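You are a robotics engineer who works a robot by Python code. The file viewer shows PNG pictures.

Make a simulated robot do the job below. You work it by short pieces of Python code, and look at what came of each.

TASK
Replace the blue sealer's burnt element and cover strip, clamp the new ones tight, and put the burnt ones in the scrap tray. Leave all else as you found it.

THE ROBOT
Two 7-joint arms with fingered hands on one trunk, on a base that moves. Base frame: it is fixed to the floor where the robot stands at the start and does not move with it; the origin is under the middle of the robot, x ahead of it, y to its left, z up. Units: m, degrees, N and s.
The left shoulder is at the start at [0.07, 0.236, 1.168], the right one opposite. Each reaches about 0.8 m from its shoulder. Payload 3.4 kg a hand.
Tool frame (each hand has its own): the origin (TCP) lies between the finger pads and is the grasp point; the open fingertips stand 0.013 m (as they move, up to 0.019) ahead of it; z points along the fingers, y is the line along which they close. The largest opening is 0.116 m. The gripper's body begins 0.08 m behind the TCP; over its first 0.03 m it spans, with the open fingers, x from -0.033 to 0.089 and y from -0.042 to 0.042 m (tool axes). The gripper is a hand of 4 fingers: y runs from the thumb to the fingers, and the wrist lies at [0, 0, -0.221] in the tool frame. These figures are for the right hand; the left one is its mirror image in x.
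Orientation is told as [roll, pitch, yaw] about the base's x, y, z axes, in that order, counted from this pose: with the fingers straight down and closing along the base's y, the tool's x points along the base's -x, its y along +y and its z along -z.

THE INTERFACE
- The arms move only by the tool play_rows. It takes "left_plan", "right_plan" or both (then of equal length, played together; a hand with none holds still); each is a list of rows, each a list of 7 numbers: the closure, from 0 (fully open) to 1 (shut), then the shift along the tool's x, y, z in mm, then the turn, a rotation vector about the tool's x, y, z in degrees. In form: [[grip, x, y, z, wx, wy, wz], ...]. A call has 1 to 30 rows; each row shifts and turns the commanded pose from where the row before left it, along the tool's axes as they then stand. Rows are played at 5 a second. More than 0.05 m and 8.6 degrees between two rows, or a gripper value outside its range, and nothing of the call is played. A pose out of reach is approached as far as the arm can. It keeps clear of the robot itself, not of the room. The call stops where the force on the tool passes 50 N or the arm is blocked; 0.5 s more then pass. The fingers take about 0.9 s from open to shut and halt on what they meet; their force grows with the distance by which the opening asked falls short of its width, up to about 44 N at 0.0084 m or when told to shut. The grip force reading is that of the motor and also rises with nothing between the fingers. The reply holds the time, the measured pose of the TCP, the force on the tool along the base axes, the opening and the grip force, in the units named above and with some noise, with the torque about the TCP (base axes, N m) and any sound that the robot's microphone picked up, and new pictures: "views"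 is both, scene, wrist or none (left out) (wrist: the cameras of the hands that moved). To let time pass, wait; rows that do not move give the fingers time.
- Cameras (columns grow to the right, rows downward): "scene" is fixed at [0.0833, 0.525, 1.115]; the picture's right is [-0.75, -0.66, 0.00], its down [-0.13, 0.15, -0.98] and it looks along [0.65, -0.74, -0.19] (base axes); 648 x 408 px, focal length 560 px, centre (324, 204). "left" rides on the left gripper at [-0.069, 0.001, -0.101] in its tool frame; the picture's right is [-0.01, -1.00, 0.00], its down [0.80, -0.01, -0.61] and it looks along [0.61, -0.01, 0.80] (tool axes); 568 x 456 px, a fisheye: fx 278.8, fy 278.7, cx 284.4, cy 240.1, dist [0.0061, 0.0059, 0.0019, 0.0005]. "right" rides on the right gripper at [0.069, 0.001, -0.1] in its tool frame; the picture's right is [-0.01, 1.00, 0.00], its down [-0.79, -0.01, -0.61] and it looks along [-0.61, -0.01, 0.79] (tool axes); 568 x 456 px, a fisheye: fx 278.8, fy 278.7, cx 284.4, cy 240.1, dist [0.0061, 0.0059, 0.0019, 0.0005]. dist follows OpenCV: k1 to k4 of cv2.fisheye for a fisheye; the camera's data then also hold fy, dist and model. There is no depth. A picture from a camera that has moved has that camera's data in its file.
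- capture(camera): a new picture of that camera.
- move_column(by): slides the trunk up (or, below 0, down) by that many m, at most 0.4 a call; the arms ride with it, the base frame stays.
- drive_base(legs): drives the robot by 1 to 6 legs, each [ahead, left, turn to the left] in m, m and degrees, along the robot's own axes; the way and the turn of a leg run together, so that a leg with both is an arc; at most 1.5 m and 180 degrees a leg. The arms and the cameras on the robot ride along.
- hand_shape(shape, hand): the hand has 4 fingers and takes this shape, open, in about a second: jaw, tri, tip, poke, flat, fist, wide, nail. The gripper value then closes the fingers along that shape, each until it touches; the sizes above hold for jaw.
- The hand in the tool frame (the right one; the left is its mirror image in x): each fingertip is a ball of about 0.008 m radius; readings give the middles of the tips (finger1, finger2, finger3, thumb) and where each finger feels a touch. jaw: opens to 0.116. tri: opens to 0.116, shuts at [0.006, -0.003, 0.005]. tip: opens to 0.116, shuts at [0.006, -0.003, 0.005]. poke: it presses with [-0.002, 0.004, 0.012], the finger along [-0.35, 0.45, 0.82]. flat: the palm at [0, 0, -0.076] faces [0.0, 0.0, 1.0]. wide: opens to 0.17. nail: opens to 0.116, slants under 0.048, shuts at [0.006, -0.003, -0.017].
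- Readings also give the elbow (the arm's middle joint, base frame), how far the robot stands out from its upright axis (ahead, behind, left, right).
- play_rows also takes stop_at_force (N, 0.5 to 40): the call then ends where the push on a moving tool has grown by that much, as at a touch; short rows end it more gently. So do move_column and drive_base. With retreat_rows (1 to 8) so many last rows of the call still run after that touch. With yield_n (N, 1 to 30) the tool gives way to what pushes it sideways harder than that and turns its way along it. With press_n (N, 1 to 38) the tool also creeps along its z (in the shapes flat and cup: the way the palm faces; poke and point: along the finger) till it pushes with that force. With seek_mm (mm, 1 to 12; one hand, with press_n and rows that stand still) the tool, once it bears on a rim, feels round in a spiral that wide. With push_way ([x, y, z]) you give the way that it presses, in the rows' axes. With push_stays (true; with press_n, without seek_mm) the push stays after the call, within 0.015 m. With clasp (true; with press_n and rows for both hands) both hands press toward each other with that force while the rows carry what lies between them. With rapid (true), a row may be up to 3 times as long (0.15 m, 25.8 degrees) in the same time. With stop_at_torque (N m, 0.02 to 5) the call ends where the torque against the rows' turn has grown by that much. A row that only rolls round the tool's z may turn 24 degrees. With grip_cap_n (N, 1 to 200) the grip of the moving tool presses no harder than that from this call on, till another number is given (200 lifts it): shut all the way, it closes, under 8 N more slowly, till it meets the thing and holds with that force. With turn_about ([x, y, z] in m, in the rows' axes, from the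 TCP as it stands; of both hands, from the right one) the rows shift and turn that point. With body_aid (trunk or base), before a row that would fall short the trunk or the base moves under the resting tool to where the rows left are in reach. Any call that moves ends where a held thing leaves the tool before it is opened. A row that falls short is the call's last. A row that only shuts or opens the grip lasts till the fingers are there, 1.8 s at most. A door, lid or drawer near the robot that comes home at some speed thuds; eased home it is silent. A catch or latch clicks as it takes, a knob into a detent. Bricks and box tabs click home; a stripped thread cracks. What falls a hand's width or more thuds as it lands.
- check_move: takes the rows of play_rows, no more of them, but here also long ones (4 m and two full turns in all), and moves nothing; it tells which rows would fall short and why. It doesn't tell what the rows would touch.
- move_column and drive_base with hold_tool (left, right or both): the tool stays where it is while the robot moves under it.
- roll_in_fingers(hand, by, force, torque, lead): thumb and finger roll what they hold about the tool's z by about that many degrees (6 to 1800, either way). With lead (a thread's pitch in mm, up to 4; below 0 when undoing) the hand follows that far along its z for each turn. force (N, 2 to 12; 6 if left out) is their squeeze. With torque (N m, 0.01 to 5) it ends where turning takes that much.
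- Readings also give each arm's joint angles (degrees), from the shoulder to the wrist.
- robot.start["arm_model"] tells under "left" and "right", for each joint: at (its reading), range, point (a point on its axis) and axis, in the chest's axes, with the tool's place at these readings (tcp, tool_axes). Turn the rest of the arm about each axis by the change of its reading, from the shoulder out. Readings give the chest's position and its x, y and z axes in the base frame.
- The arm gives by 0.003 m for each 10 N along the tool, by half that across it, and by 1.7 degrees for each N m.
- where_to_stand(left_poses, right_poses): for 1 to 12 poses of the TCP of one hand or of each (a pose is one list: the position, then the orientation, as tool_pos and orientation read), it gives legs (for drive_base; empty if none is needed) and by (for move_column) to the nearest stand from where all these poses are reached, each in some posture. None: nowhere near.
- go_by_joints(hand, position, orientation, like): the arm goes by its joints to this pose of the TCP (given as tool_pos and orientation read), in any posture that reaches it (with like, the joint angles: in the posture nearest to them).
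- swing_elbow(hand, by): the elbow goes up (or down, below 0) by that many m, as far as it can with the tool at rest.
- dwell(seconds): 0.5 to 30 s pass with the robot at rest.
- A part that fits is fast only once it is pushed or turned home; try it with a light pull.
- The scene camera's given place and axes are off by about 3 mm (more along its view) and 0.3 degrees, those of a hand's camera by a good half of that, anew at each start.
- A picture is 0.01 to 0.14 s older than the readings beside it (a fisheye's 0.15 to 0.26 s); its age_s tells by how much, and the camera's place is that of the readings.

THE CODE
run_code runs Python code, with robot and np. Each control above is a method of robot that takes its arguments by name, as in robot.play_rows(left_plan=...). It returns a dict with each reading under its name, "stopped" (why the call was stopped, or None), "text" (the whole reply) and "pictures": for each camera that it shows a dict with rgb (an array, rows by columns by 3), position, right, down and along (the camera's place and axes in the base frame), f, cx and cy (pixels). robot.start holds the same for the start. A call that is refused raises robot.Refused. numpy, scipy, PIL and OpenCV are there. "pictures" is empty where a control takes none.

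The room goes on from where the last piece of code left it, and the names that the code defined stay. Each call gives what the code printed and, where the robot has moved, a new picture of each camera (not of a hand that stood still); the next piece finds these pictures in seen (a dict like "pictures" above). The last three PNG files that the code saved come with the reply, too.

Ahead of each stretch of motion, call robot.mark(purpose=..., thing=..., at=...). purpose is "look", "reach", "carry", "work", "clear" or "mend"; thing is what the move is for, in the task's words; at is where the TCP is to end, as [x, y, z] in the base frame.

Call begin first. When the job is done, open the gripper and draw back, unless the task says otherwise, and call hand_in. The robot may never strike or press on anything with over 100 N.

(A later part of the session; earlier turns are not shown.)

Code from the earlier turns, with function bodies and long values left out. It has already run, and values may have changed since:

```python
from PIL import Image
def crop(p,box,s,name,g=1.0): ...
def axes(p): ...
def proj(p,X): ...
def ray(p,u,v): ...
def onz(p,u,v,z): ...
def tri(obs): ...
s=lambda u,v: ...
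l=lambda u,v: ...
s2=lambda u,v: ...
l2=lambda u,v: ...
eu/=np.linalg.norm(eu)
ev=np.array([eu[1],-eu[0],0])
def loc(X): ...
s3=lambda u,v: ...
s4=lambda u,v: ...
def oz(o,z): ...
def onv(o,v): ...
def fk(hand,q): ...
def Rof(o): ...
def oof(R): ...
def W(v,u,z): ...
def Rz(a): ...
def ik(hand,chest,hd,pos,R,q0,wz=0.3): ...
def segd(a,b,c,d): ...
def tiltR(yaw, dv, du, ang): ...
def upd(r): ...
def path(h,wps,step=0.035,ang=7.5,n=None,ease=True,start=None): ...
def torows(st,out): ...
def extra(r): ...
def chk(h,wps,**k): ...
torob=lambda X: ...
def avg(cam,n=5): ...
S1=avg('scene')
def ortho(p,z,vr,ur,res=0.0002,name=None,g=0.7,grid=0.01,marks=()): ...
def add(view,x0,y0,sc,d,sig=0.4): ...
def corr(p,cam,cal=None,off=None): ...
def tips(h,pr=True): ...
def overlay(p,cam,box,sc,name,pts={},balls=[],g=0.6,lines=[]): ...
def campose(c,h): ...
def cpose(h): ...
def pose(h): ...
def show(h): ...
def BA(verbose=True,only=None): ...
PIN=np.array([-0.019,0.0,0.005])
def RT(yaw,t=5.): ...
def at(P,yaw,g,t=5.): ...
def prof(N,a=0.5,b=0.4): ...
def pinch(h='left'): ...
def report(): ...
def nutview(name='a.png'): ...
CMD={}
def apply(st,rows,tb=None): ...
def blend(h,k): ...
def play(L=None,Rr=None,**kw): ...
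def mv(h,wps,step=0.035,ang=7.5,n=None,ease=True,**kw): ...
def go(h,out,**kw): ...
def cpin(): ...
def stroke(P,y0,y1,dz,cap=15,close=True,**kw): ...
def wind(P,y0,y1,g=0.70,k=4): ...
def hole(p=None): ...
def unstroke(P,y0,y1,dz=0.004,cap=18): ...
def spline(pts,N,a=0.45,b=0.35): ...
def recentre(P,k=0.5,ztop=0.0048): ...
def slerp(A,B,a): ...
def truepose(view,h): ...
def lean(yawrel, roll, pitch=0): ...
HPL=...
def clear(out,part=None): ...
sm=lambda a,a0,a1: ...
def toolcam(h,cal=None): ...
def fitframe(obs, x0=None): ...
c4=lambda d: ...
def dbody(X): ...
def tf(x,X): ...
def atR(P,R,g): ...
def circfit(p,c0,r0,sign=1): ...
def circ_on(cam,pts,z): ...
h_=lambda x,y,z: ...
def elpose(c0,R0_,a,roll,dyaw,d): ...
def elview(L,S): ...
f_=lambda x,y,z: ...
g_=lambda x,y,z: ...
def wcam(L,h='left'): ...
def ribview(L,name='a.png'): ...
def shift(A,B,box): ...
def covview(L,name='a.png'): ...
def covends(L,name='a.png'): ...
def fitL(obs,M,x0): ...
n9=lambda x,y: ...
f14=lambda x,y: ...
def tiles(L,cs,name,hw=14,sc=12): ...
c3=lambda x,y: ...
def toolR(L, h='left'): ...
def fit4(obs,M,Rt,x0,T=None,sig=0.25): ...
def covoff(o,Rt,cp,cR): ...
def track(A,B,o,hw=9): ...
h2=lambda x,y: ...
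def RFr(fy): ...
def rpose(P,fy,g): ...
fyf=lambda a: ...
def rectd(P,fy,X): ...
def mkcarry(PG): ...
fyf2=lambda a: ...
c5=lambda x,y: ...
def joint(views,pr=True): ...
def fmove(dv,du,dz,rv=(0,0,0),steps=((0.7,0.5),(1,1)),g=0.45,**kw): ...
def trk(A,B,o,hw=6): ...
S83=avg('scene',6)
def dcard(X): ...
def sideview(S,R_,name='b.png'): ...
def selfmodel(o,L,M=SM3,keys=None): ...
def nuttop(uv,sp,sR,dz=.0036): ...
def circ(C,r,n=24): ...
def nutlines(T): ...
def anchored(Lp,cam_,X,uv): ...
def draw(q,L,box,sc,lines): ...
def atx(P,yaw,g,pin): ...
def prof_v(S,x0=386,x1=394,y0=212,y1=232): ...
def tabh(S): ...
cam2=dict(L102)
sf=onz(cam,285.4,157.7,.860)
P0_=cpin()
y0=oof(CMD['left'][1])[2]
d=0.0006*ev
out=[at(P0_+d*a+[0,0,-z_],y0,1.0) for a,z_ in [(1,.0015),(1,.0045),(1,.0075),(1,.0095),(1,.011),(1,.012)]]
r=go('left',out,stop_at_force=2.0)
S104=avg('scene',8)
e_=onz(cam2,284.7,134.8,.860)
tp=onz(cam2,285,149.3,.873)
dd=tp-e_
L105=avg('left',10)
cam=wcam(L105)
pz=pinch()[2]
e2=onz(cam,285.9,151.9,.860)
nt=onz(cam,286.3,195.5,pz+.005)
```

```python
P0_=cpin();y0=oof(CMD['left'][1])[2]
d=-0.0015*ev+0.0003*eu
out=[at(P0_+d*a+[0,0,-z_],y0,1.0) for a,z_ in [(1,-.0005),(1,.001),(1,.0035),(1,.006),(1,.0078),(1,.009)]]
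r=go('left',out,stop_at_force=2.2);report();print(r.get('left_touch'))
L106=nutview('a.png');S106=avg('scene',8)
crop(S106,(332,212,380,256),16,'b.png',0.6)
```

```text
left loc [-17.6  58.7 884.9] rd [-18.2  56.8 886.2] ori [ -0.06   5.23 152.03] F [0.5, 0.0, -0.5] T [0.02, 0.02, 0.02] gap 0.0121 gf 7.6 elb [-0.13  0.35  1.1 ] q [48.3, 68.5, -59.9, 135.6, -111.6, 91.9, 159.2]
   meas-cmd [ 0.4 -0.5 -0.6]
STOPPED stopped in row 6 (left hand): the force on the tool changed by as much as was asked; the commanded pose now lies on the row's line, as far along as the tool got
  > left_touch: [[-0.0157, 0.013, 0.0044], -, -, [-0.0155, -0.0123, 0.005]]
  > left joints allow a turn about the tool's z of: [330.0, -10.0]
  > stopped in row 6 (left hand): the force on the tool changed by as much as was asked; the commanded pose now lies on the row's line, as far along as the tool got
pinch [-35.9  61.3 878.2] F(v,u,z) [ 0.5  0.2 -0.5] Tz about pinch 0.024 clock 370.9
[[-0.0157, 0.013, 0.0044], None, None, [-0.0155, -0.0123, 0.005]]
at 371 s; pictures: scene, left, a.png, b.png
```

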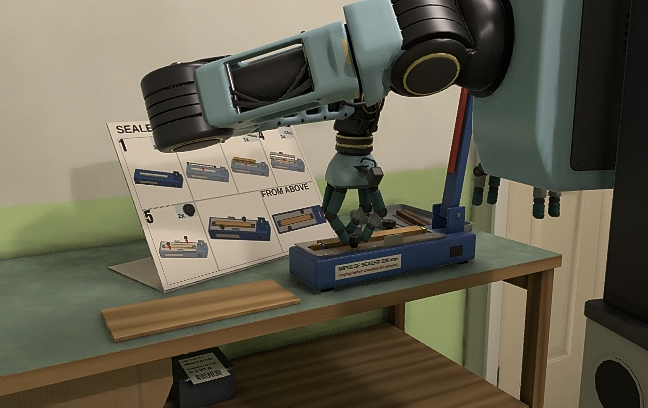

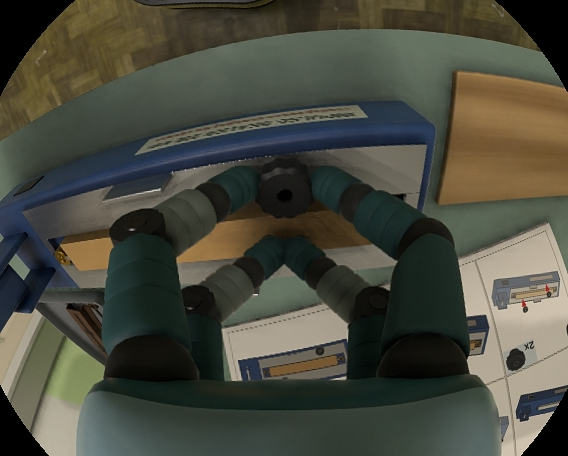

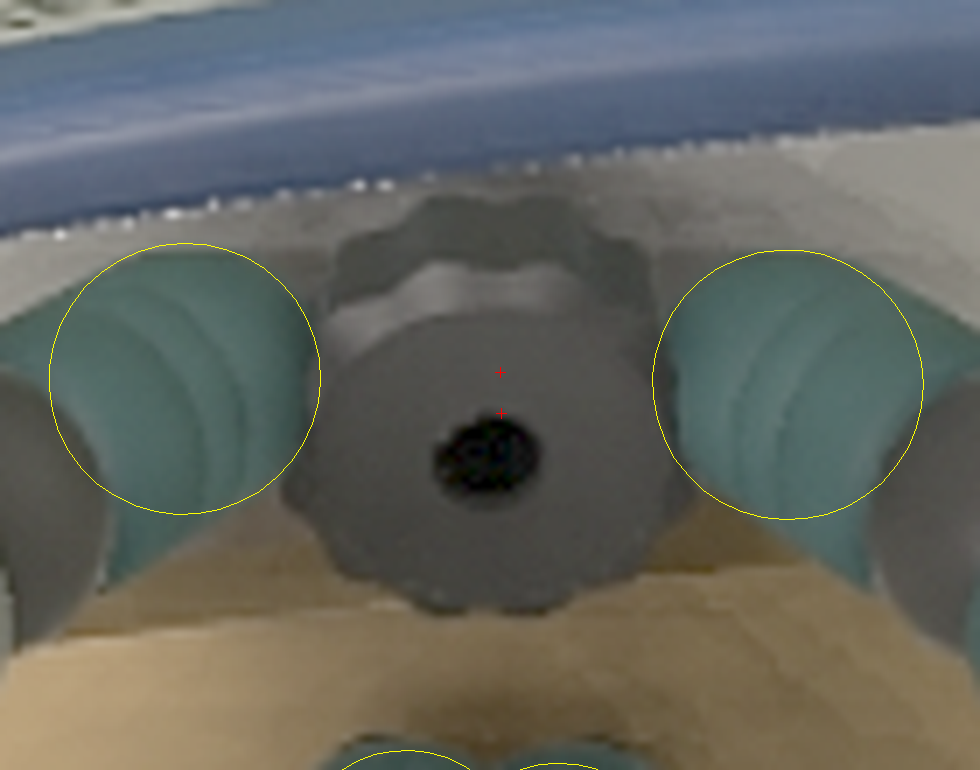

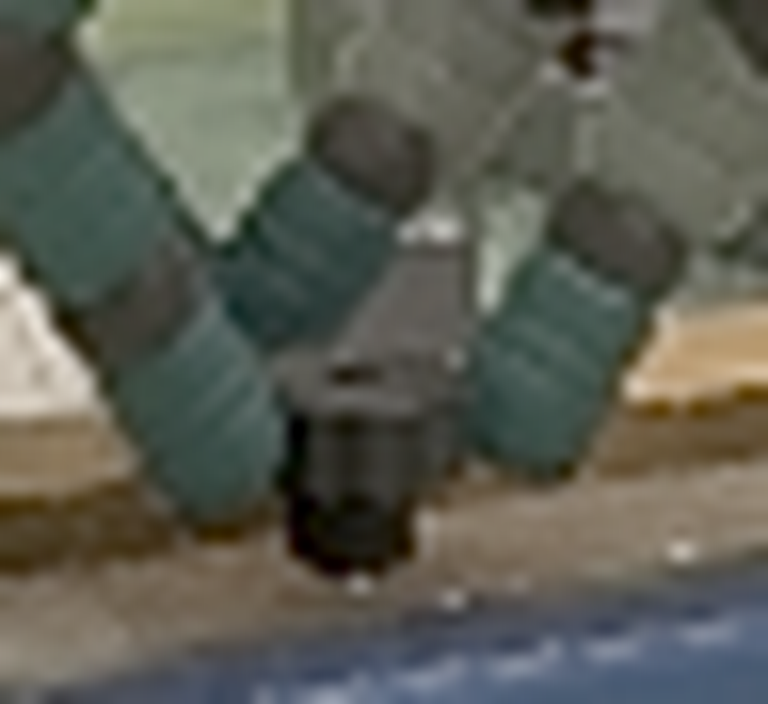

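```python
cam=wcam(L106);pin_=pinch();NT=onz(cam,284.6,195.3,pin_[2]+.005);off=NT-pin_;off[2]=0
print('axis off',1000*off@ev,1000*off@eu,(1000*loc(NT)).round(1))
p0,R0_=CMD['left'];AX=cpin()+off;PINx=R0_.T@(AX-p0);y0=oof(R0_)[2]
y1=-170;N=int(np.ceil(abs(y1-y0)/22+1.1))
out=[atx(AX+[0,0,-.0004*min(1,6*a)-.0002*a],y0+(y1-y0)*a,1.0,PINx) for a in prof(N,0.4,0.5)]
print(robot.check_move(left_plan=torows(CMD['left'],out))['text'][:60])
robot.mark(purpose="work",thing="thumb nut",at=[float(x) for x in out[-1][0]])
r=go('left',out,rapid=True,grip_cap_n=18);report();print(r.get('left_touch'))
L107=nutview('a.png');S107=avg('scene',8)
crop(S107,(332,212,380,256),16,'b.png',0.6)
```

```text
axis off 2.542113510698687 -1.1420961279475963 [-33.3  60.2 883.2]
every row is in reach
left fingertips at the last pose, as n
left loc [-22.5  68.7 885.1] rd [-22.2  68.1 885.4] ori [  -0.18    4.62 -169.87] F [-1.6, -1.1, -7.4] T [0.0, -0.1, 0.05] gap 0.0125 gf 17.6 elb [-0.13  0.35  1.12] q [61.0, 69.6, -73.2, 135.1, -108.9, 91.2, -161.0]
   meas-cmd [-2.5 -0.1  0.9]
  > left_touch: [[-0.0168, 0.0128, 0.0038], -, -, [-0.016, -0.0107, 0.0038]]
  > left joints allow a turn about the tool's z of: [10.0, -340.0]
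pinch [-38.6  59.4 878.6] F(v,u,z) [-1.1 -1.6 -7.4] Tz about pinch 0.035 clock 374.7
[[-0.0168, 0.0128, 0.0038], None, None, [-0.016, -0.0107, 0.0038]]
at 375 s; pictures: scene, left, a.png, b.png
```

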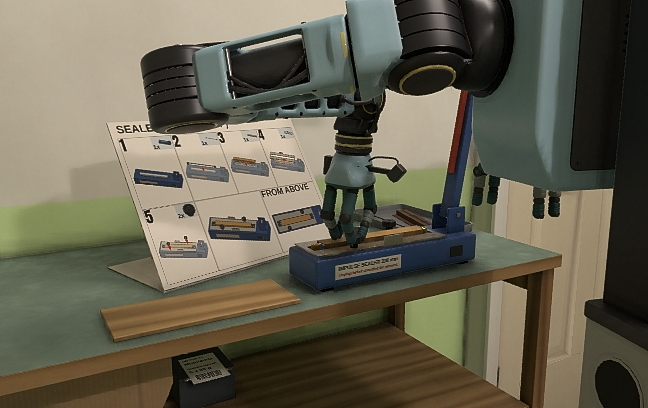

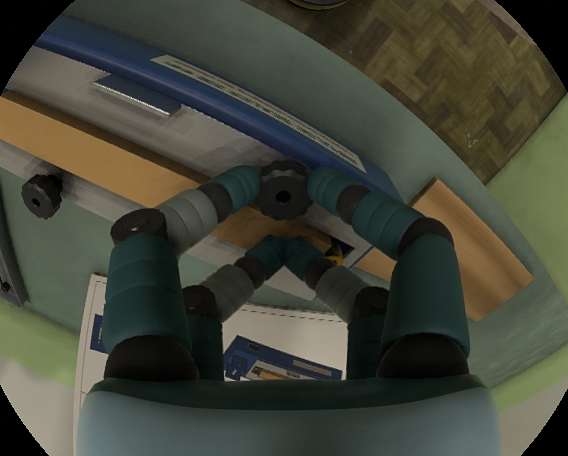

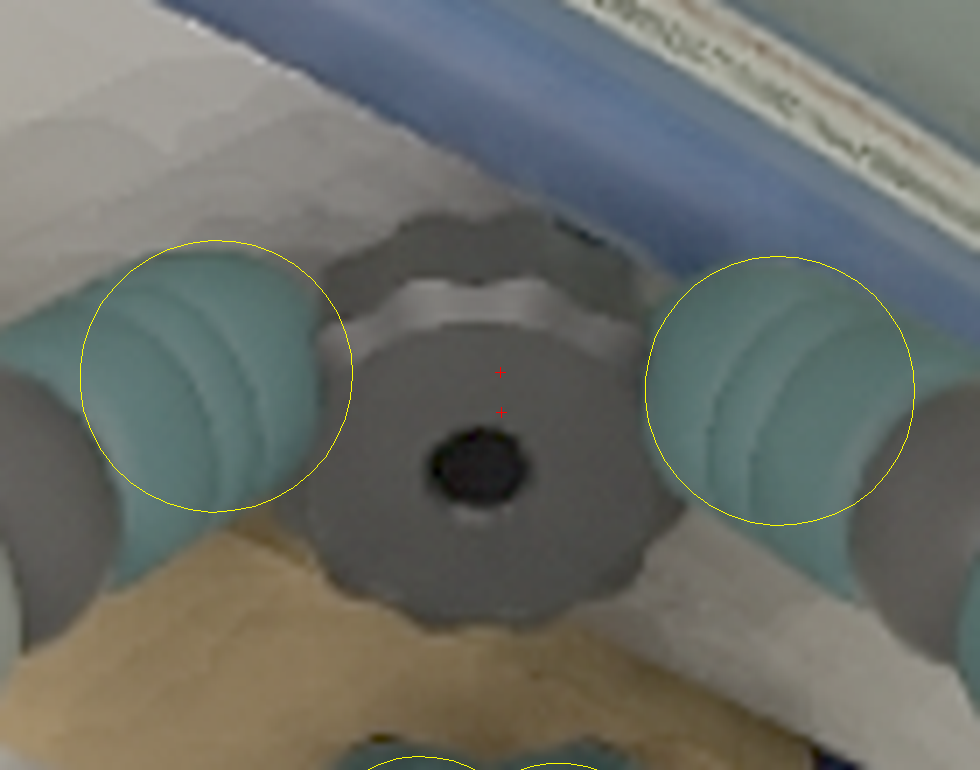

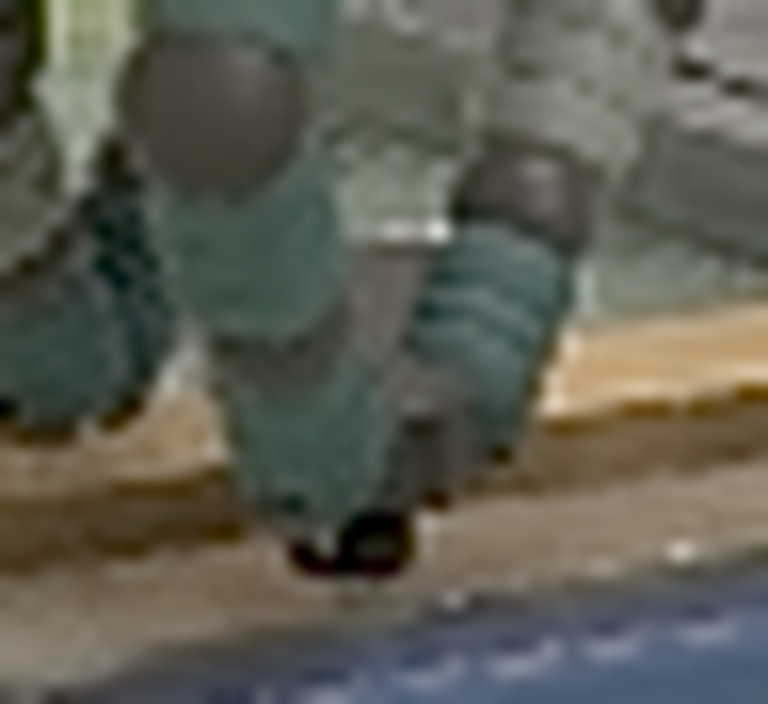

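```python
PAn=AX.copy();PAn[2]=cpin()[2]+0.0003
print((1000*loc(PAn)).round(1))
r=wind(PAn,-170,152,k=2)
L108=nutview('a.png');S108=avg('scene',8)
P2_,e=recentre(PAn,0.7,0.0042);print((1000*loc(P2_)).round(1))
def prof_a(S,x0=351,x1=358,y0=230,y1=253): return S['rgb'][y0:y1,x0:x1].astype(float).mean((1,2)).round(0)
for n_ in ['S1','S106','S108']: print(n_,prof_a(globals()[n_]))
a=crop(S108,(332,222,380,256),14,'b.png',0.6);b=crop(S1,(332,222,380,256),14,'b.png',0.6)
im=Image.new('RGB',(a.width*2,a.height));im.paste(a,(0,0));im.paste(b,(a.width,0));im.save('b.png')
```

```text
[-33.3  60.2 877.9]
left loc [-14.6  56.7 885.9] rd [-13.6  54.5 885. ] ori [  0.19   4.75 152.27] F [-0.3, -0.2, 0.1] T [0.0, -0.02, -0.01] gap 0.0349 gf 0.1 elb [-0.13  0.35  1.09] q [46.3, 67.2, -57.5, 134.4, -111.6, 92.9, 158.5]
   meas-cmd [ 0.4 -0.9  1.4]
  > left joints allow a turn about the tool's z of: [330.0, -10.0]
pinch [-32.9  59.2 879.3] F(v,u,z) [-0.2 -0.3  0.1] Tz about pinch -0.016 clock 380.2
hole [289.2 187.6] off -0.3 1.1
[-33.5  61.  877.9]
S1 [51. 51. 49. 46. 47. 62. 61. 49. 64. 39. 18. 21. 21. 20. 25. 15.  5.  6.  5. 25. 60. 53. 39.]
S106 [33. 35. 39. 44. 40. 25. 44. 38. 11. 14. 14. 15. 15.  6.  5.  4.  4. 14. 49. 38. 40. 34. 39.]
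S108 [39. 39. 39. 44. 58. 31. 57. 52. 20. 18. 20. 19. 19. 16.  6.  7.  7.  7. 39. 44. 49. 40. 39.]
at 380 s; pictures: scene, left, a.png, b.png
```

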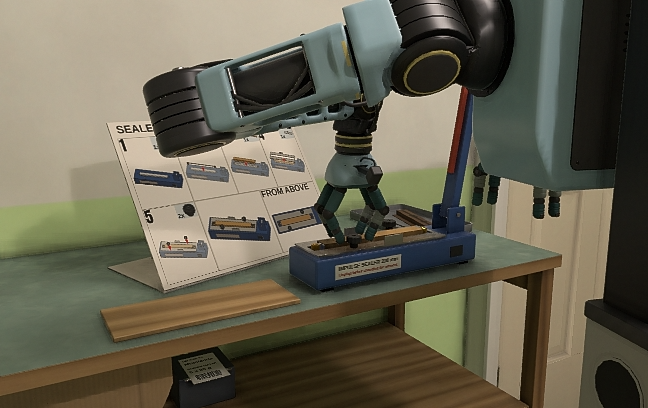

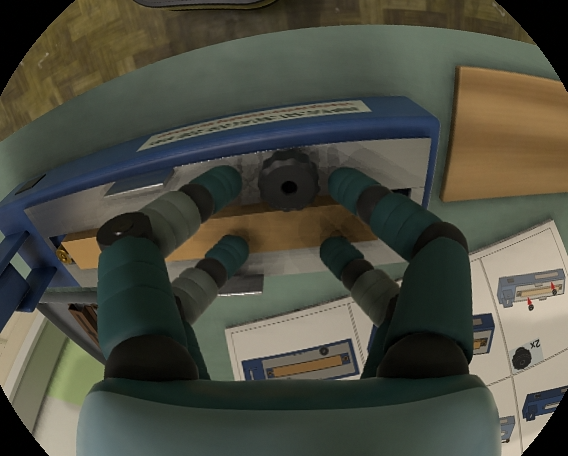

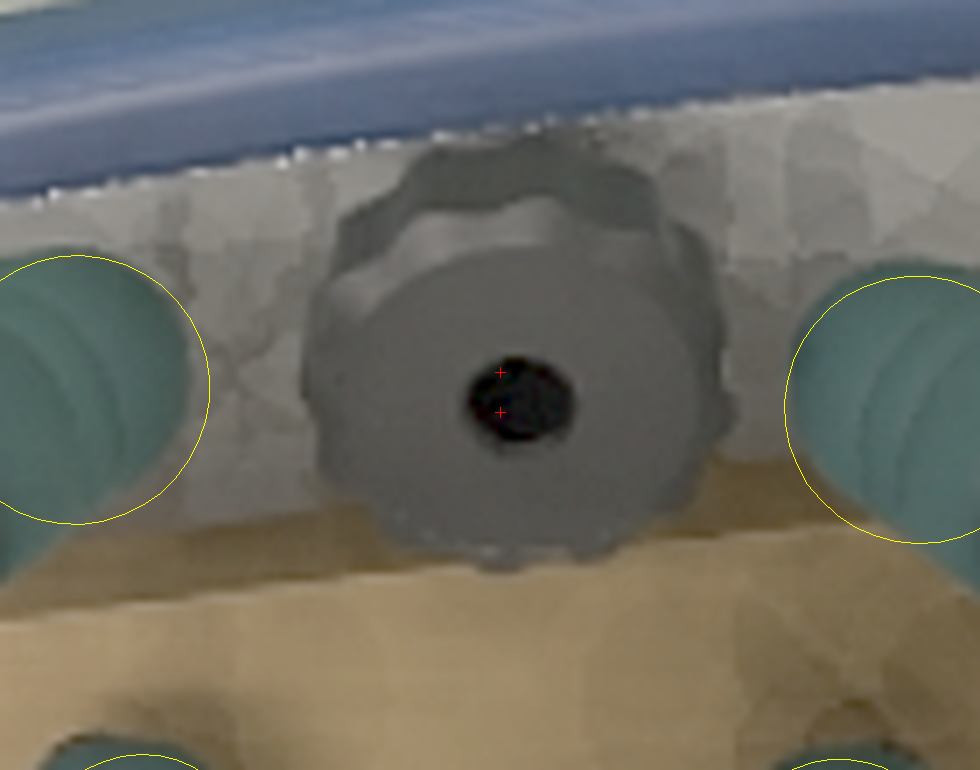

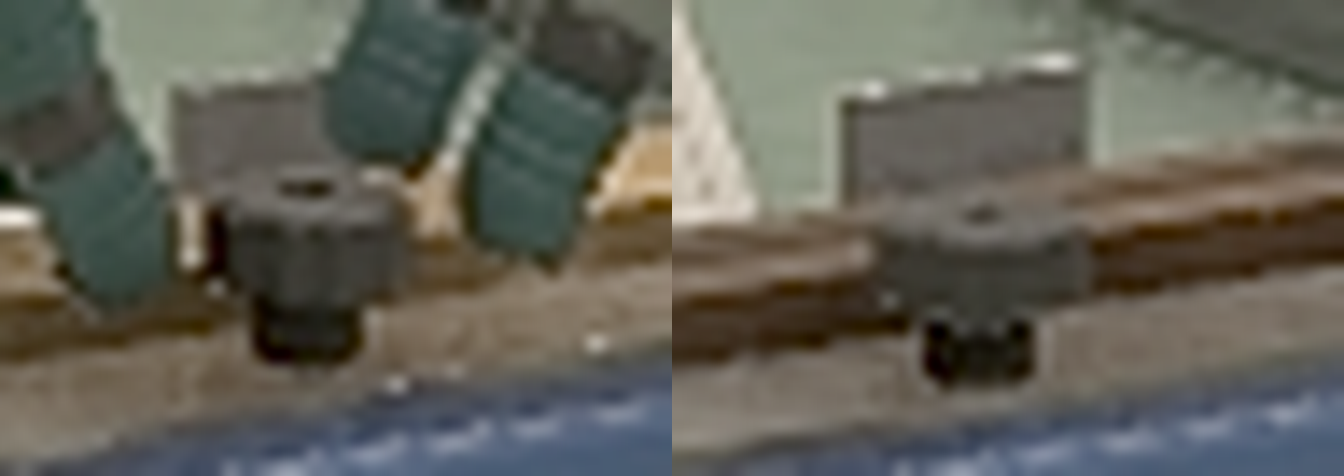

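```python
PAn=P2_.copy();PAn[2]=cpin()[2]-0.0002
for i in range(2):
    r=stroke(PAn,152,-170,-0.0007,cap=18,stop_at_torque=0.3);print(r.get('left_touch'),hole())
    if r['stopped']: break
    PAn=PAn+[0,0,-.0004]
    r=wind(PAn,-170,152,k=2)
    if r['stopped']: break
    PAn,e=recentre(PAn,0.6,0.004)
    S_=avg('scene',8);print(prof_a(S_),shift(S83,S_,(384,233,404,246)))
    if e>0.003: break
L109=nutview('a.png')
```

```text
left loc [-18.2  70.4 885.6] rd [-17.7  68.4 884.5] ori [   0.      4.97 -170.06] F [1.9, -4.8, 0.3] T [-0.1, -0.1, 0.1] gap 0.0125 gf 17.7 elb [-0.13  0.35  1.11] q [58.6, 70.1, -71.0, 134.9, -109.7, 91.1, -162.2]
   meas-cmd [-0.8  0.3  1.6]
  > left_touch: [[-0.019, 0.0131, 0.0041], -, -, [-0.0181, -0.0115, 0.0039]]
  > left joints allow a turn about the tool's z of: [10.0, -340.0]
pinch [-34.3  61.2 879. ] F(v,u,z) [ 3.4 -3.9  0.3] Tz about pinch 0.006 clock 384.4
[[-0.019, 0.0131, 0.0041], None, None, [-0.0181, -0.0115, 0.0039]] (np.float64(282.66438356164383), np.float64(187.6917808219178))
left loc [-15.4  57.1 887.1] rd [-15.1  56.5 886.8] ori [  0.26   4.82 152.25] F [-0.5, 0.1, 0.2] T [-0.04, 0.0, 0.02] gap 0.034 gf 0.2 elb [-0.13  0.35  1.09] q [43.9, 66.9, -55.0, 134.6, -112.3, 93.5, 158.1]
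   meas-cmd [-0.2 -1.2  2.8]
  > left joints allow a turn about the tool's z of: [330.0, -10.0]
pinch [-33.8  59.7 880.5] F(v,u,z) [-0.5 -0.1  0.2] Tz about pinch 0.017 clock 389.9
hole [287.6 187.1] off -0.5 0.5
[35. 36. 37. 42. 55. 45. 52. 54. 27. 14. 17. 17. 16. 24.  5.  7.  7.  6. 26. 46. 51. 40. 36.] (array([0.17, 0.  ]), 0.96)
left loc [-18.5  69.4 883.4] rd [-18.7  68.4 884.2] ori [  -0.14    4.75 -170.28] F [2.8, -1.5, -0.4] T [-0.06, -0.11, 0.07] gap 0.0123 gf 17.9 elb [-0.13  0.35  1.11] q [55.7, 69.4, -68.5, 134.6, -110.5, 91.8, -162.6]
   meas-cmd [-0.7 -1.1 -0.2]
  > left_touch: [[-0.0191, 0.0126, 0.0037], -, -, [-0.0176, -0.0106, 0.004]]
  > left joints allow a turn about the tool's z of: [10.0, -340.0]
pinch [-34.6  60.3 876.9] F(v,u,z) [ 3.1 -0.5 -0.4] Tz about pinch 0.034 clock 394.1
[[-0.0191, 0.0126, 0.0037], None, None, [-0.0176, -0.0106, 0.004]] (np.float64(283.7857142857143), np.float64(188.4142857142857))
left loc [-16.   58.4 883. ] rd [-15.   56.3 884.6] ori [  0.26   4.88 151.99] F [-0.1, 0.2, 0.2] T [-0.01, 0.0, 0.02] gap 0.0341 gf 0.0 elb [-0.13  0.35  1.09] q [43.7, 67.2, -55.6, 134.6, -112.7, 92.7, 157.8]
   meas-cmd [-0.5 -0.2 -0.9]
  > left joints allow a turn about the tool's z of: [330.0, -10.0]
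pinch [-34.3  61.1 876.4] F(v,u,z) [-0.2  0.2  0.2] Tz about pinch 0.022 clock 398.7
hole [285.7 189.3] off 0.4 -0.4
[37. 36. 38. 38. 47. 59. 34. 61. 48. 13. 18. 18. 17. 18.  9.  6.  6.  7.  9. 44. 54. 44. 35.] (array([0.17, 0.  ]), 0.96)
at 399 s; pictures: scene, a.png
```

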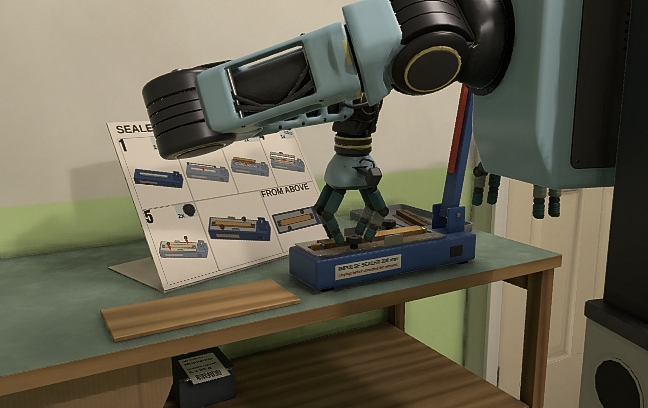

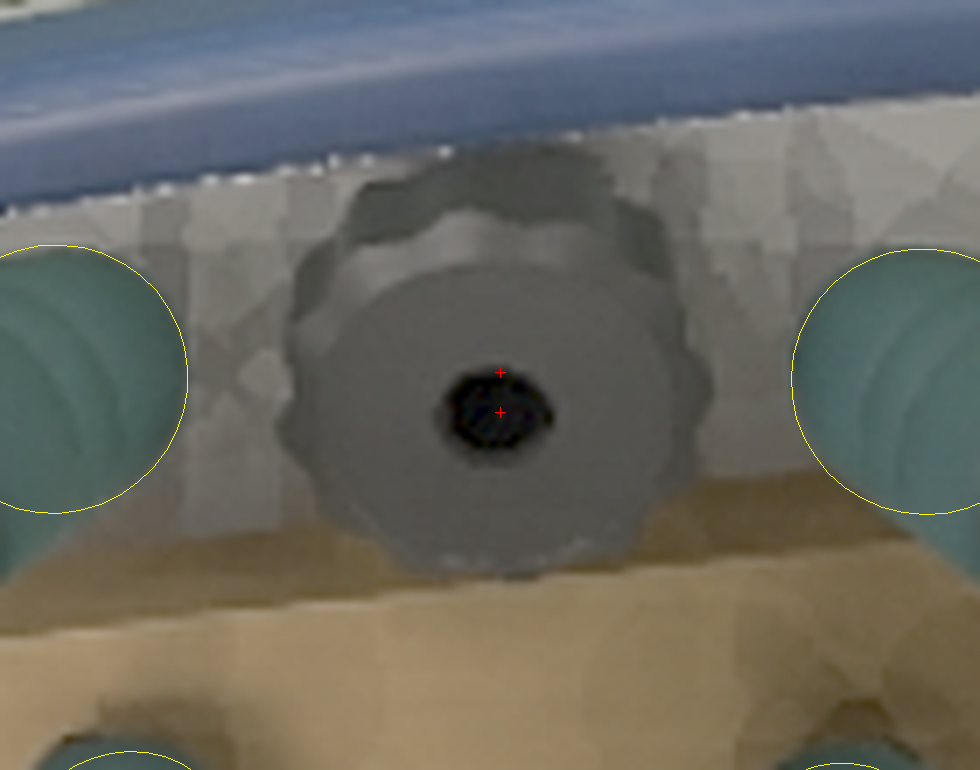

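```python
PAn=PAn+[0,0,.0003]
r=stroke(PAn,152,-170,-0.0007,cap=18,stop_at_torque=0.25);print(r.get('left_touch'),hole())
if not r['stopped']:
    PAn=PAn+[0,0,-.0001]
    r=wind(PAn,-170,152,k=2)
    PAn,e=recentre(PAn,0.6,0.0035)
S110=avg('scene',10);print(prof_a(S110),shift(S83,S110,(384,233,404,246)));print(prof_a(S1))
L110=nutview('a.png')
```

```text
left loc [-20.5  68.9 882.9] rd [-19.8  67.1 884. ] ori [  -0.09    4.77 -170.08] F [-4.2, -1.5, 0.2] T [-0.01, -0.08, 0.04] gap 0.0123 gf 18.6 elb [-0.13  0.35  1.11] q [57.2, 69.3, -69.8, 134.6, -110.0, 91.7, -162.1]
   meas-cmd [-3.  -1.3 -0.5]
  > left_touch: [[-0.0172, 0.0126, 0.0048], -, -, [-0.0174, -0.0121, 0.0043]]
  > left joints allow a turn about the tool's z of: [10.0, -340.0]
pinch [-36.6  59.8 876.4] F(v,u,z) [-3.4 -2.8  0.2] Tz about pinch 0.026 clock 402.8
[[-0.0172, 0.0126, 0.0048], None, None, [-0.0174, -0.0121, 0.0043]] (np.float64(284.7340425531915), np.float64(191.76241134751774))
left loc [-13.5  58.3 884.8] rd [-14.2  57.3 885. ] ori [ -0.06   4.83 152.14] F [-0.6, -0.1, -0.2] T [0.02, 0.0, 0.01] gap 0.0355 gf 0.1 elb [-0.14  0.35  1.08] q [41.1, 66.1, -52.5, 134.4, -113.4, 94.5, 157.5]
   meas-cmd [ 1.7 -0.1  0.7]
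  > left joints allow a turn about the tool's z of: [330.0, -20.0]
pinch [-31.9  60.9 878.2] F(v,u,z) [-0.5 -0.3 -0.2] Tz about pinch 0.003 clock 407.7
hole [284.3 184.8] off -1.5 -0.7
[35. 34. 35. 37. 58. 70. 35. 53. 53. 25. 17. 19. 18. 16. 26.  4.  7.  6.  6. 36. 58. 43. 34.] (array([0.17, 0.  ]), 0.96)
[51. 51. 49. 46. 47. 62. 61. 49. 64. 39. 18. 21. 21. 20. 25. 15.  5.  6.  5. 25. 60. 53. 39.]
at 408 s; pictures: scene, a.png
```

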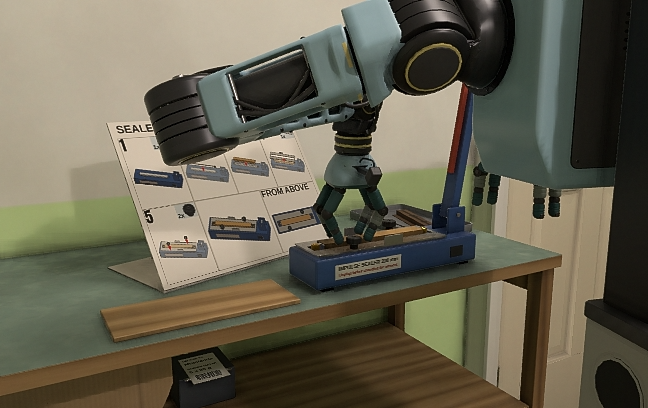

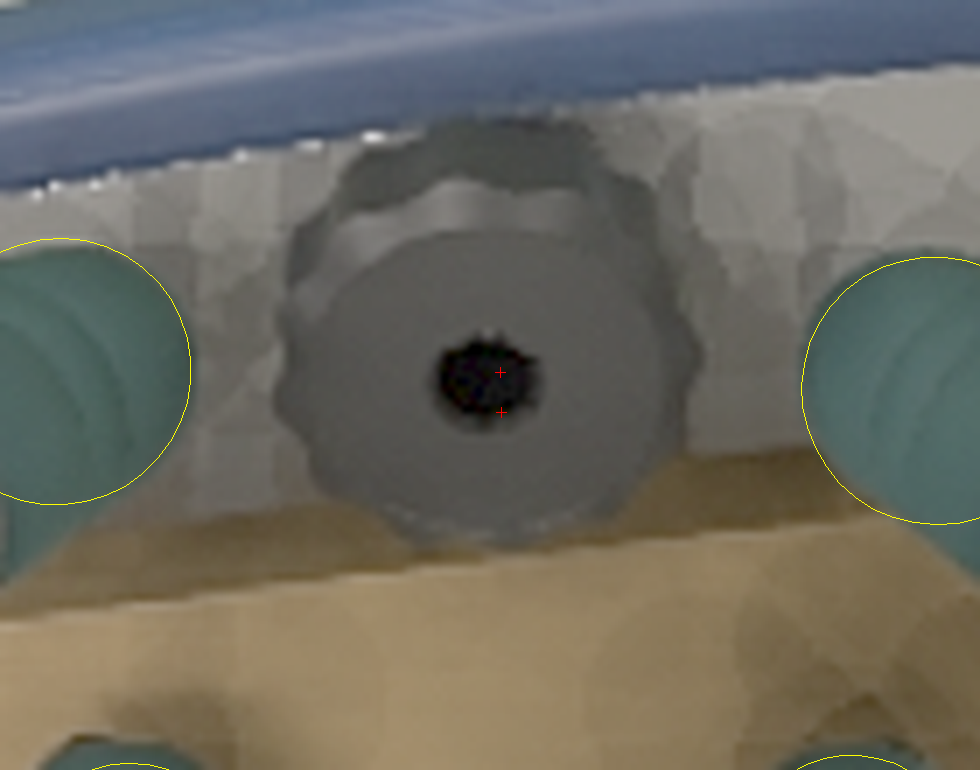

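```python
PAn=PAn+[0,0,-.0005]
r=stroke(PAn,152,-170,-0.0006,cap=18,stop_at_torque=0.25);print(r.get('left_touch'),hole())
S111=avg('scene',10);print(prof_a(S111),shift(S83,S111,(384,233,404,246)),prof_v(S111))
L111=nutview('a.png')
```

```text
left loc [-17.9  69.7 883.9] rd [-18.6  68.1 883.4] ori [   0.03    4.78 -169.96] F [1.8, -0.3, -0.1] T [-0.06, -0.03, 0.11] gap 0.0138 gf 18.0 elb [-0.13  0.35  1.11] q [55.4, 69.2, -67.8, 134.6, -110.3, 92.3, -162.4]
   meas-cmd [ 0.5 -0.1  0.9]
  > left_touch: [[-0.0197, 0.0127, 0.004], -, -, [-0.0186, -0.012, 0.0036]]
  > left joints allow a turn about the tool's z of: [10.0, -340.0]
pinch [-34.   60.5 877.3] F(v,u,z) [ 1.8  0.3 -0.1] Tz about pinch 0.099 clock 411.9
[[-0.0197, 0.0127, 0.004], None, None, [-0.0186, -0.012, 0.0036]] (np.float64(284.8884892086331), np.float64(187.5359712230216))
[46. 35. 43. 36. 33. 50. 40. 37. 43. 37. 27. 28. 24. 20. 19.  7.  7.  4.  3. 26. 53. 40. 37.] (array([0.67, 0.  ]), 0.95) [ 85.  88.  89.  80.  92.  97. 107.  67.  49.  63.  25.  12.  16.  16.  17.  13.  11.  67. 140. 125.]
at 412 s; pictures: scene, left, a.png
```

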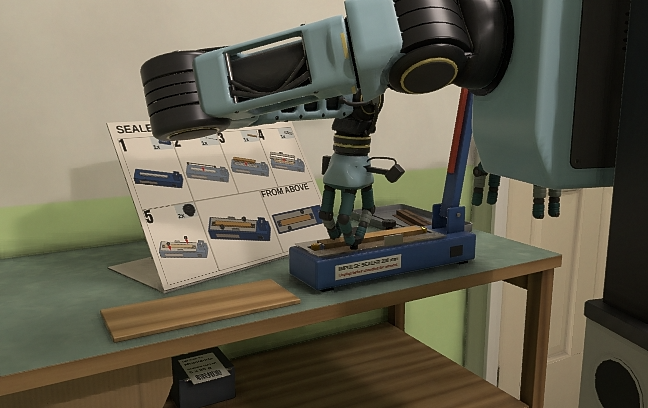

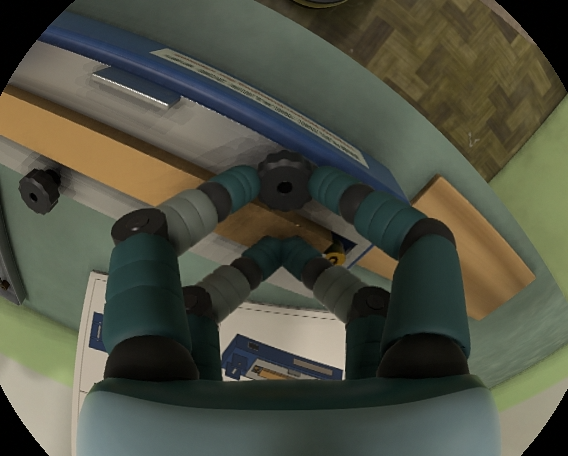

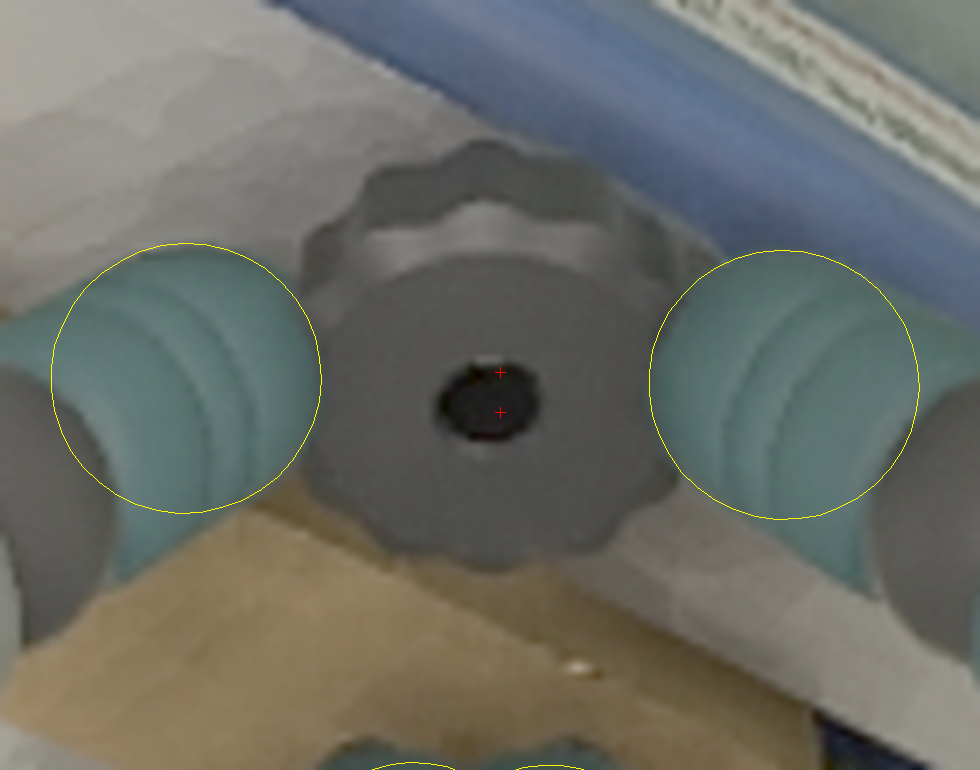

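```python
def hop(P1,y1,g=0.68,N=15,h=.034):
    P0_=cpin();y0=oof(CMD['left'][1])[2]
    pp,f=spline([P0_,P0_+[0,0,h],P0_+[0,0,h]+0.15*(P1-P0_),P1+[0,0,h]-0.15*(P1-P0_),P1+[0,0,h],P1],N,0.4,0.3)
    # slow the rise and the descent so that the tips clear the nuts
    s=np.array([0.03,0.08,0.14,0.22,0.32,0.43,0.54,0.65,0.74,0.82,0.88,0.92,0.955,0.985,1.0])
    ppf,ff=spline([P0_,P0_+[0,0,h],P0_+[0,0,h],P1+[0,0,h],P1+[0,0,h],P1],200,1,1);ppf=np.array(ppf)
    pp=[np.array([np.interp(x,ff,ppf[:,k]) for k in range(3)]) for x in s]
    return [at(P0_,y0,g)]+[at(q,y0+(y1-y0)*b,g) for q,b in zip(pp,prof(N,0.4,0.4))]
PBt=W(.0343,-.0588,.8783)
out=hop(PBt,152)
for p_,R_,g in out:
    tp=[p_+R_@np.array([x_,y_,.005]) for x_ in (-.019,.019) for y_ in (-.0266,.0266)]
    dn=lambda c:min(np.hypot(max(0,np.linalg.norm((t_-c)[:2])-.0125),max(0,t_[2]-c[2]))-.008 for t_ in tp)
    print((1000*loc(p_+R_@PIN)).round(0),'A %.1f B %.1f'%(1000*dn(W(-.0338,.0605,.881)),1000*dn(W(.0345,-.059,.882))),'arm %.3f'%min(segd(x,x,W(0,-.17,.86),W(0,-.21,1.2)) for x in [p_+R_@h for h in HPL]))
rows=torows(CMD['left'],out);print(np.linalg.norm(np.array(rows)[:,4:],axis=1).max())
print(robot.check_move(left_plan=rows)['text'][:100])
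```

```text
[-34.  61. 877.] A 5.8 B 90.9 arm 0.176
[-34.  61. 882.] A 5.8 B 91.3 arm 0.178
[-34.  60. 890.] A 8.6 B 95.1 arm 0.165
[-31.  54. 899.] A 13.2 B 98.8 arm 0.149
[-24.  43. 904.] A 21.4 B 97.9 arm 0.138
[-16.  28. 907.] A 22.3 B 81.7 arm 0.137
[ -6.  12. 909.] A 23.3 B 55.0 arm 0.129
[  3.  -5. 909.] A 32.9 B 32.0 arm 0.118
[ 13. -22. 909.] A 54.3 B 19.1 arm 0.086
[ 21. -35. 907.] A 69.1 B 17.0 arm 0.077
[ 28. -47. 904.] A 87.0 B 14.4 arm 0.076
[ 32. -55. 898.] A 103.7 B 12.3 arm 0.064
[ 34. -58. 892.] A 117.0 B 9.3 arm 0.054
[ 34. -59. 886.] A 110.4 B 6.6 arm 0.053
[ 34. -59. 881.] A 100.4 B 6.0 arm 0.068
[ 34. -59. 878.] A 97.0 B 5.9 arm 0.062
23.332574630642814
every row is in reach
left fingertips at the last pose, as now bent (base frame): [[0.641, -0.325, 0
at 412 s; pictures: scene
```

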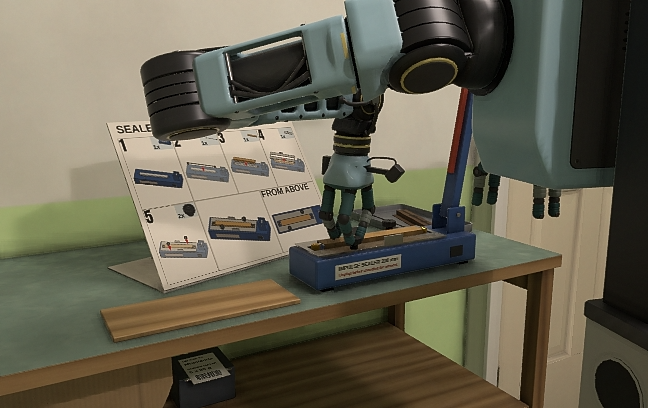

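```python
robot.mark(purpose="reach",thing="thumb nut",at=[float(x) for x in out[-1][0]])
r=go('left',out,rapid=True);report()
L112=nutview('a.png');S112=avg('scene',10);print(prof_a(S112));print(prof_a(S1));print(prof_v(S112));print(prof_v(S1))
P2_,e=recentre(cpin(),0.7,0.0038);print((1000*loc(P2_)).round(1))
a=crop(S112,(332,205,412,256),8,'b.png',0.6);b=crop(S1,(332,205,412,256),8,'b.png',0.6)
im=Image.new('RGB',(a.width*2,a.height));im.paste(a,(0,0));im.paste(b,(a.width,0));im.save('b.png')
```

```text
left loc [ 50.8 -64.1 886.7] rd [ 51.8 -64.3 887.4] ori [  0.19   4.76 152.11] F [0.7, 0.2, 0.1] T [0.02, 0.01, 0.02] gap 0.0374 gf 0.1 elb [-0.07  0.22  1.03] q [51.2, 33.9, -56.3, 107.8, -122.8, 105.1, 155.7]
   meas-cmd [-1.8 -2.7  1.8]
  > left joints allow a turn about the tool's z of: [330.0, -20.0]
pinch [ 32.5 -61.5 880.2] F(v,u,z) [0.6 0.4 0.1] Tz about pinch 0.029 clock 415.7
[ 50.  51.  48.  42.  56. 112.  51.  46.  62.  41.  17.  20.  20.  19.  23.  14.   4.   5.   4.  31.  61.  43.  39.]
[51. 51. 49. 46. 47. 62. 61. 49. 64. 39. 18. 21. 21. 20. 25. 15.  5.  6.  5. 25. 60. 53. 39.]
[ 56.  56.  58.  59.  64.  84. 113.  68.  44.  60.  21.  10.  14.  15.  16.  14.   9.  57. 121. 108.]
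[ 84.  87.  90.  92.  92.  97. 105.  76.  47.  64.  45.  13.  18.  18.  17.  25.   9.  36.  76.  39.]
hole [289.6 186.7] off -0.5 1.3
[ 33.5 -58.6 878.8]
at 416 s; pictures: scene, left, a.png, b.png
```

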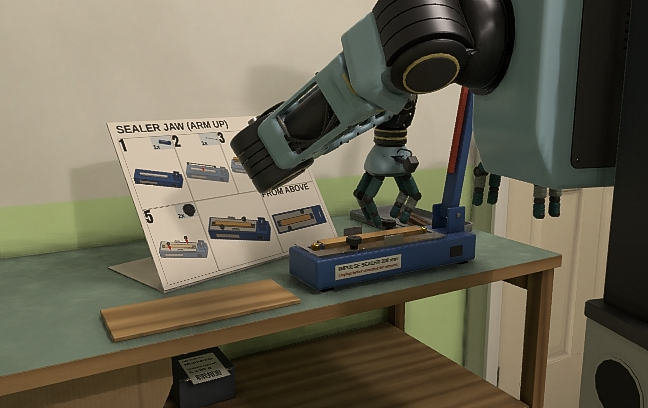

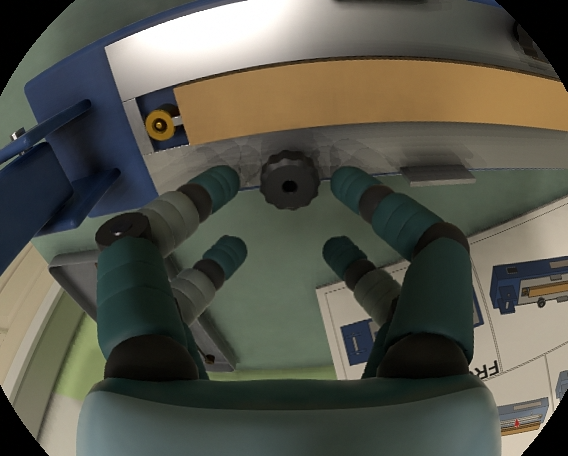

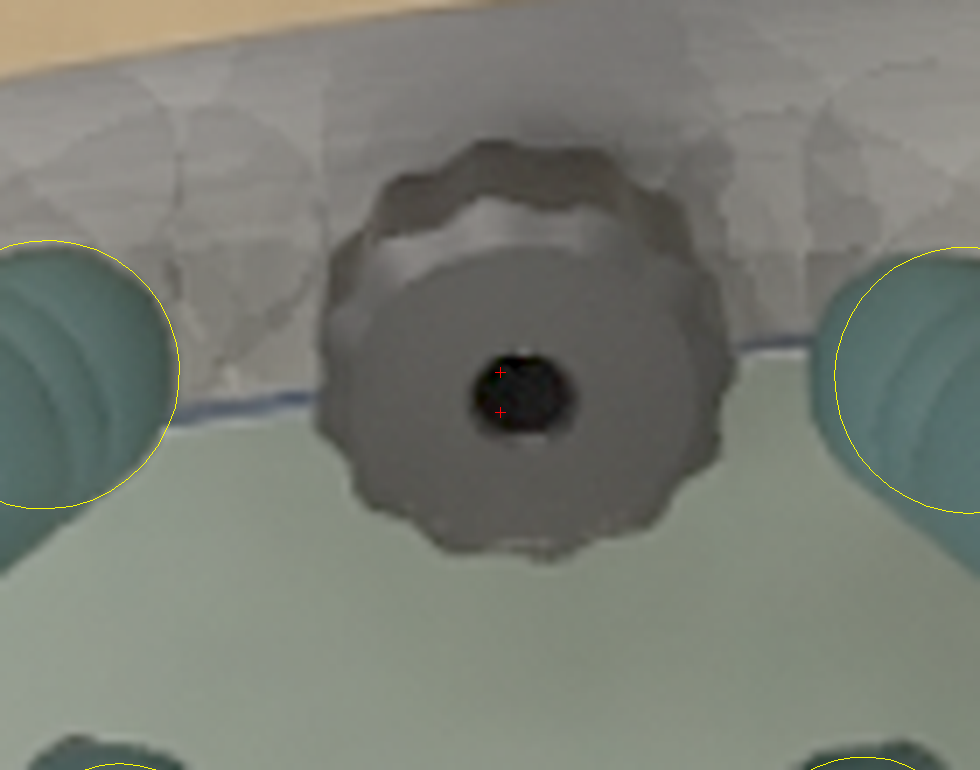

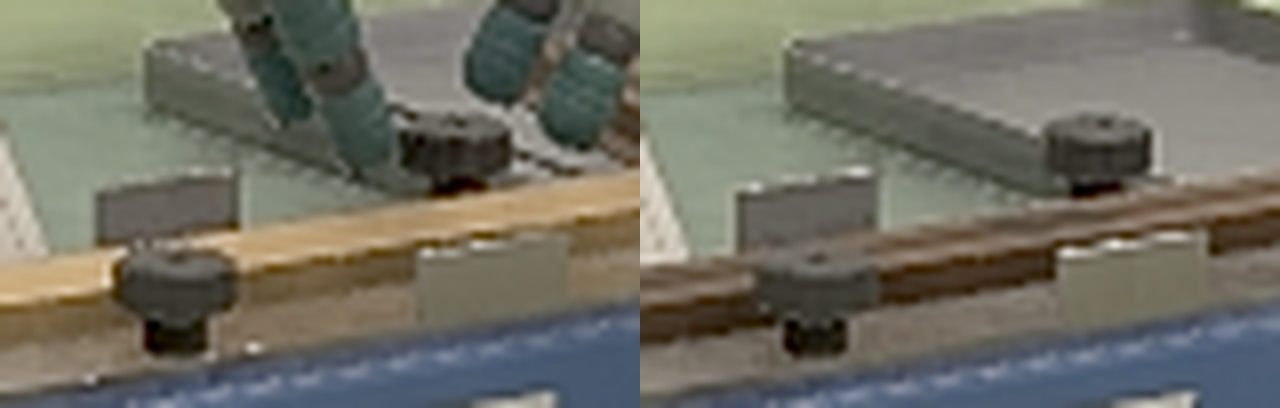

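```python
def tighten(P,y0,y1,dz,cap,tq,step=15,close=3):
    N=int(np.ceil(abs(y1-y0)/step+1.1))
    out=([at(P,y0,0.8)]+[at(P,y0,1.0)]*(close-1) if close else [])+[at(P+[0,0,dz*a],y0+(y1-y0)*a,1.0) for a in prof(N,0.4,0.5)]
    r=go('left',out,rapid=True,grip_cap_n=cap,stop_at_torque=tq);report();print(r.get('left_touch'),[ (k,v) for k,v in r.items() if 'sound' in k or 'heard' in k]);return r
PBt=cpin()+(P2_-cpin())/0.7*0.9+np.array([0,0,-.0012]);print((1000*loc(PBt)).round(1))
robot.mark(purpose="work",thing="thumb nut",at=[float(x) for x in at(PBt,-100,1)[0]])
r=tighten(PBt,152,-170,-0.0006,24,0.3)
L113=nutview('a.png');S113=avg('scene',10);print(prof_v(S113),shift(S83,S113,(384,233,404,246)))
print(r['text'][-500:])
```

```text
[ 33.4 -58.3 877.6]
left loc [ 44.  -54.1 883. ] rd [ 45.2 -55.9 883.2] ori [  -0.09    4.72 -170.52] F [-12.0, -4.3, -0.5] T [0.0, -0.02, 0.06] gap 0.0127 gf 23.8 elb [-0.04  0.23  1.11] q [74.6, 40.8, -84.3, 108.1, -106.8, 91.0, -158.8]
   meas-cmd [-5.5 -4.9 -0.6]
  > left_touch: [[-0.0146, 0.0085, 0.0015], -, -, [-0.016, -0.0072, 0.0016]]
  > left joints allow a turn about the tool's z of: [10.0, -340.0]
pinch [ 27.8 -63.1 876.4] F(v,u,z) [-9.8 -8.1 -0.5] Tz about pinch 0.018 clock 421.9
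[[-0.0146, 0.0085, 0.0015], None, None, [-0.016, -0.0072, 0.0016]] []
[37. 36. 34. 24. 27. 30. 25. 28. 24. 26. 25. 18. 21. 24. 12. 19. 23. 89. 98. 94.] (array([-2.17,  0.  ]), 0.82)
, 0.0049], [-0.0185, -0.0582, 0.0041], [0.0186, -0.0582, 0.0041]]
right_joint angles: [86.7, 23.8, -89.5, 132.6, -92.8, 88.3, 89.1]
right_elbow: [0.3051, -0.6157, 1.1534]
left joints allow a turn about the tool's z of: [10.0, -340.0]
trunk travel left (down, up): [-0.677, 0.263]
robot x, y, heading: [0.2189, -0.1663, -34.6]
stands out: [0.502, 0.263, 0.454, 0.382]
chest position: [0.2171, -0.1667, 1.1698]
chest axes: [[0.8208, -0.5712, -0.0012], [0.5712, 0.8208, 0.0024], [-0.0004, -0.0026, 1.0]]
at 422 s; pictures: scene, left, a.png
```

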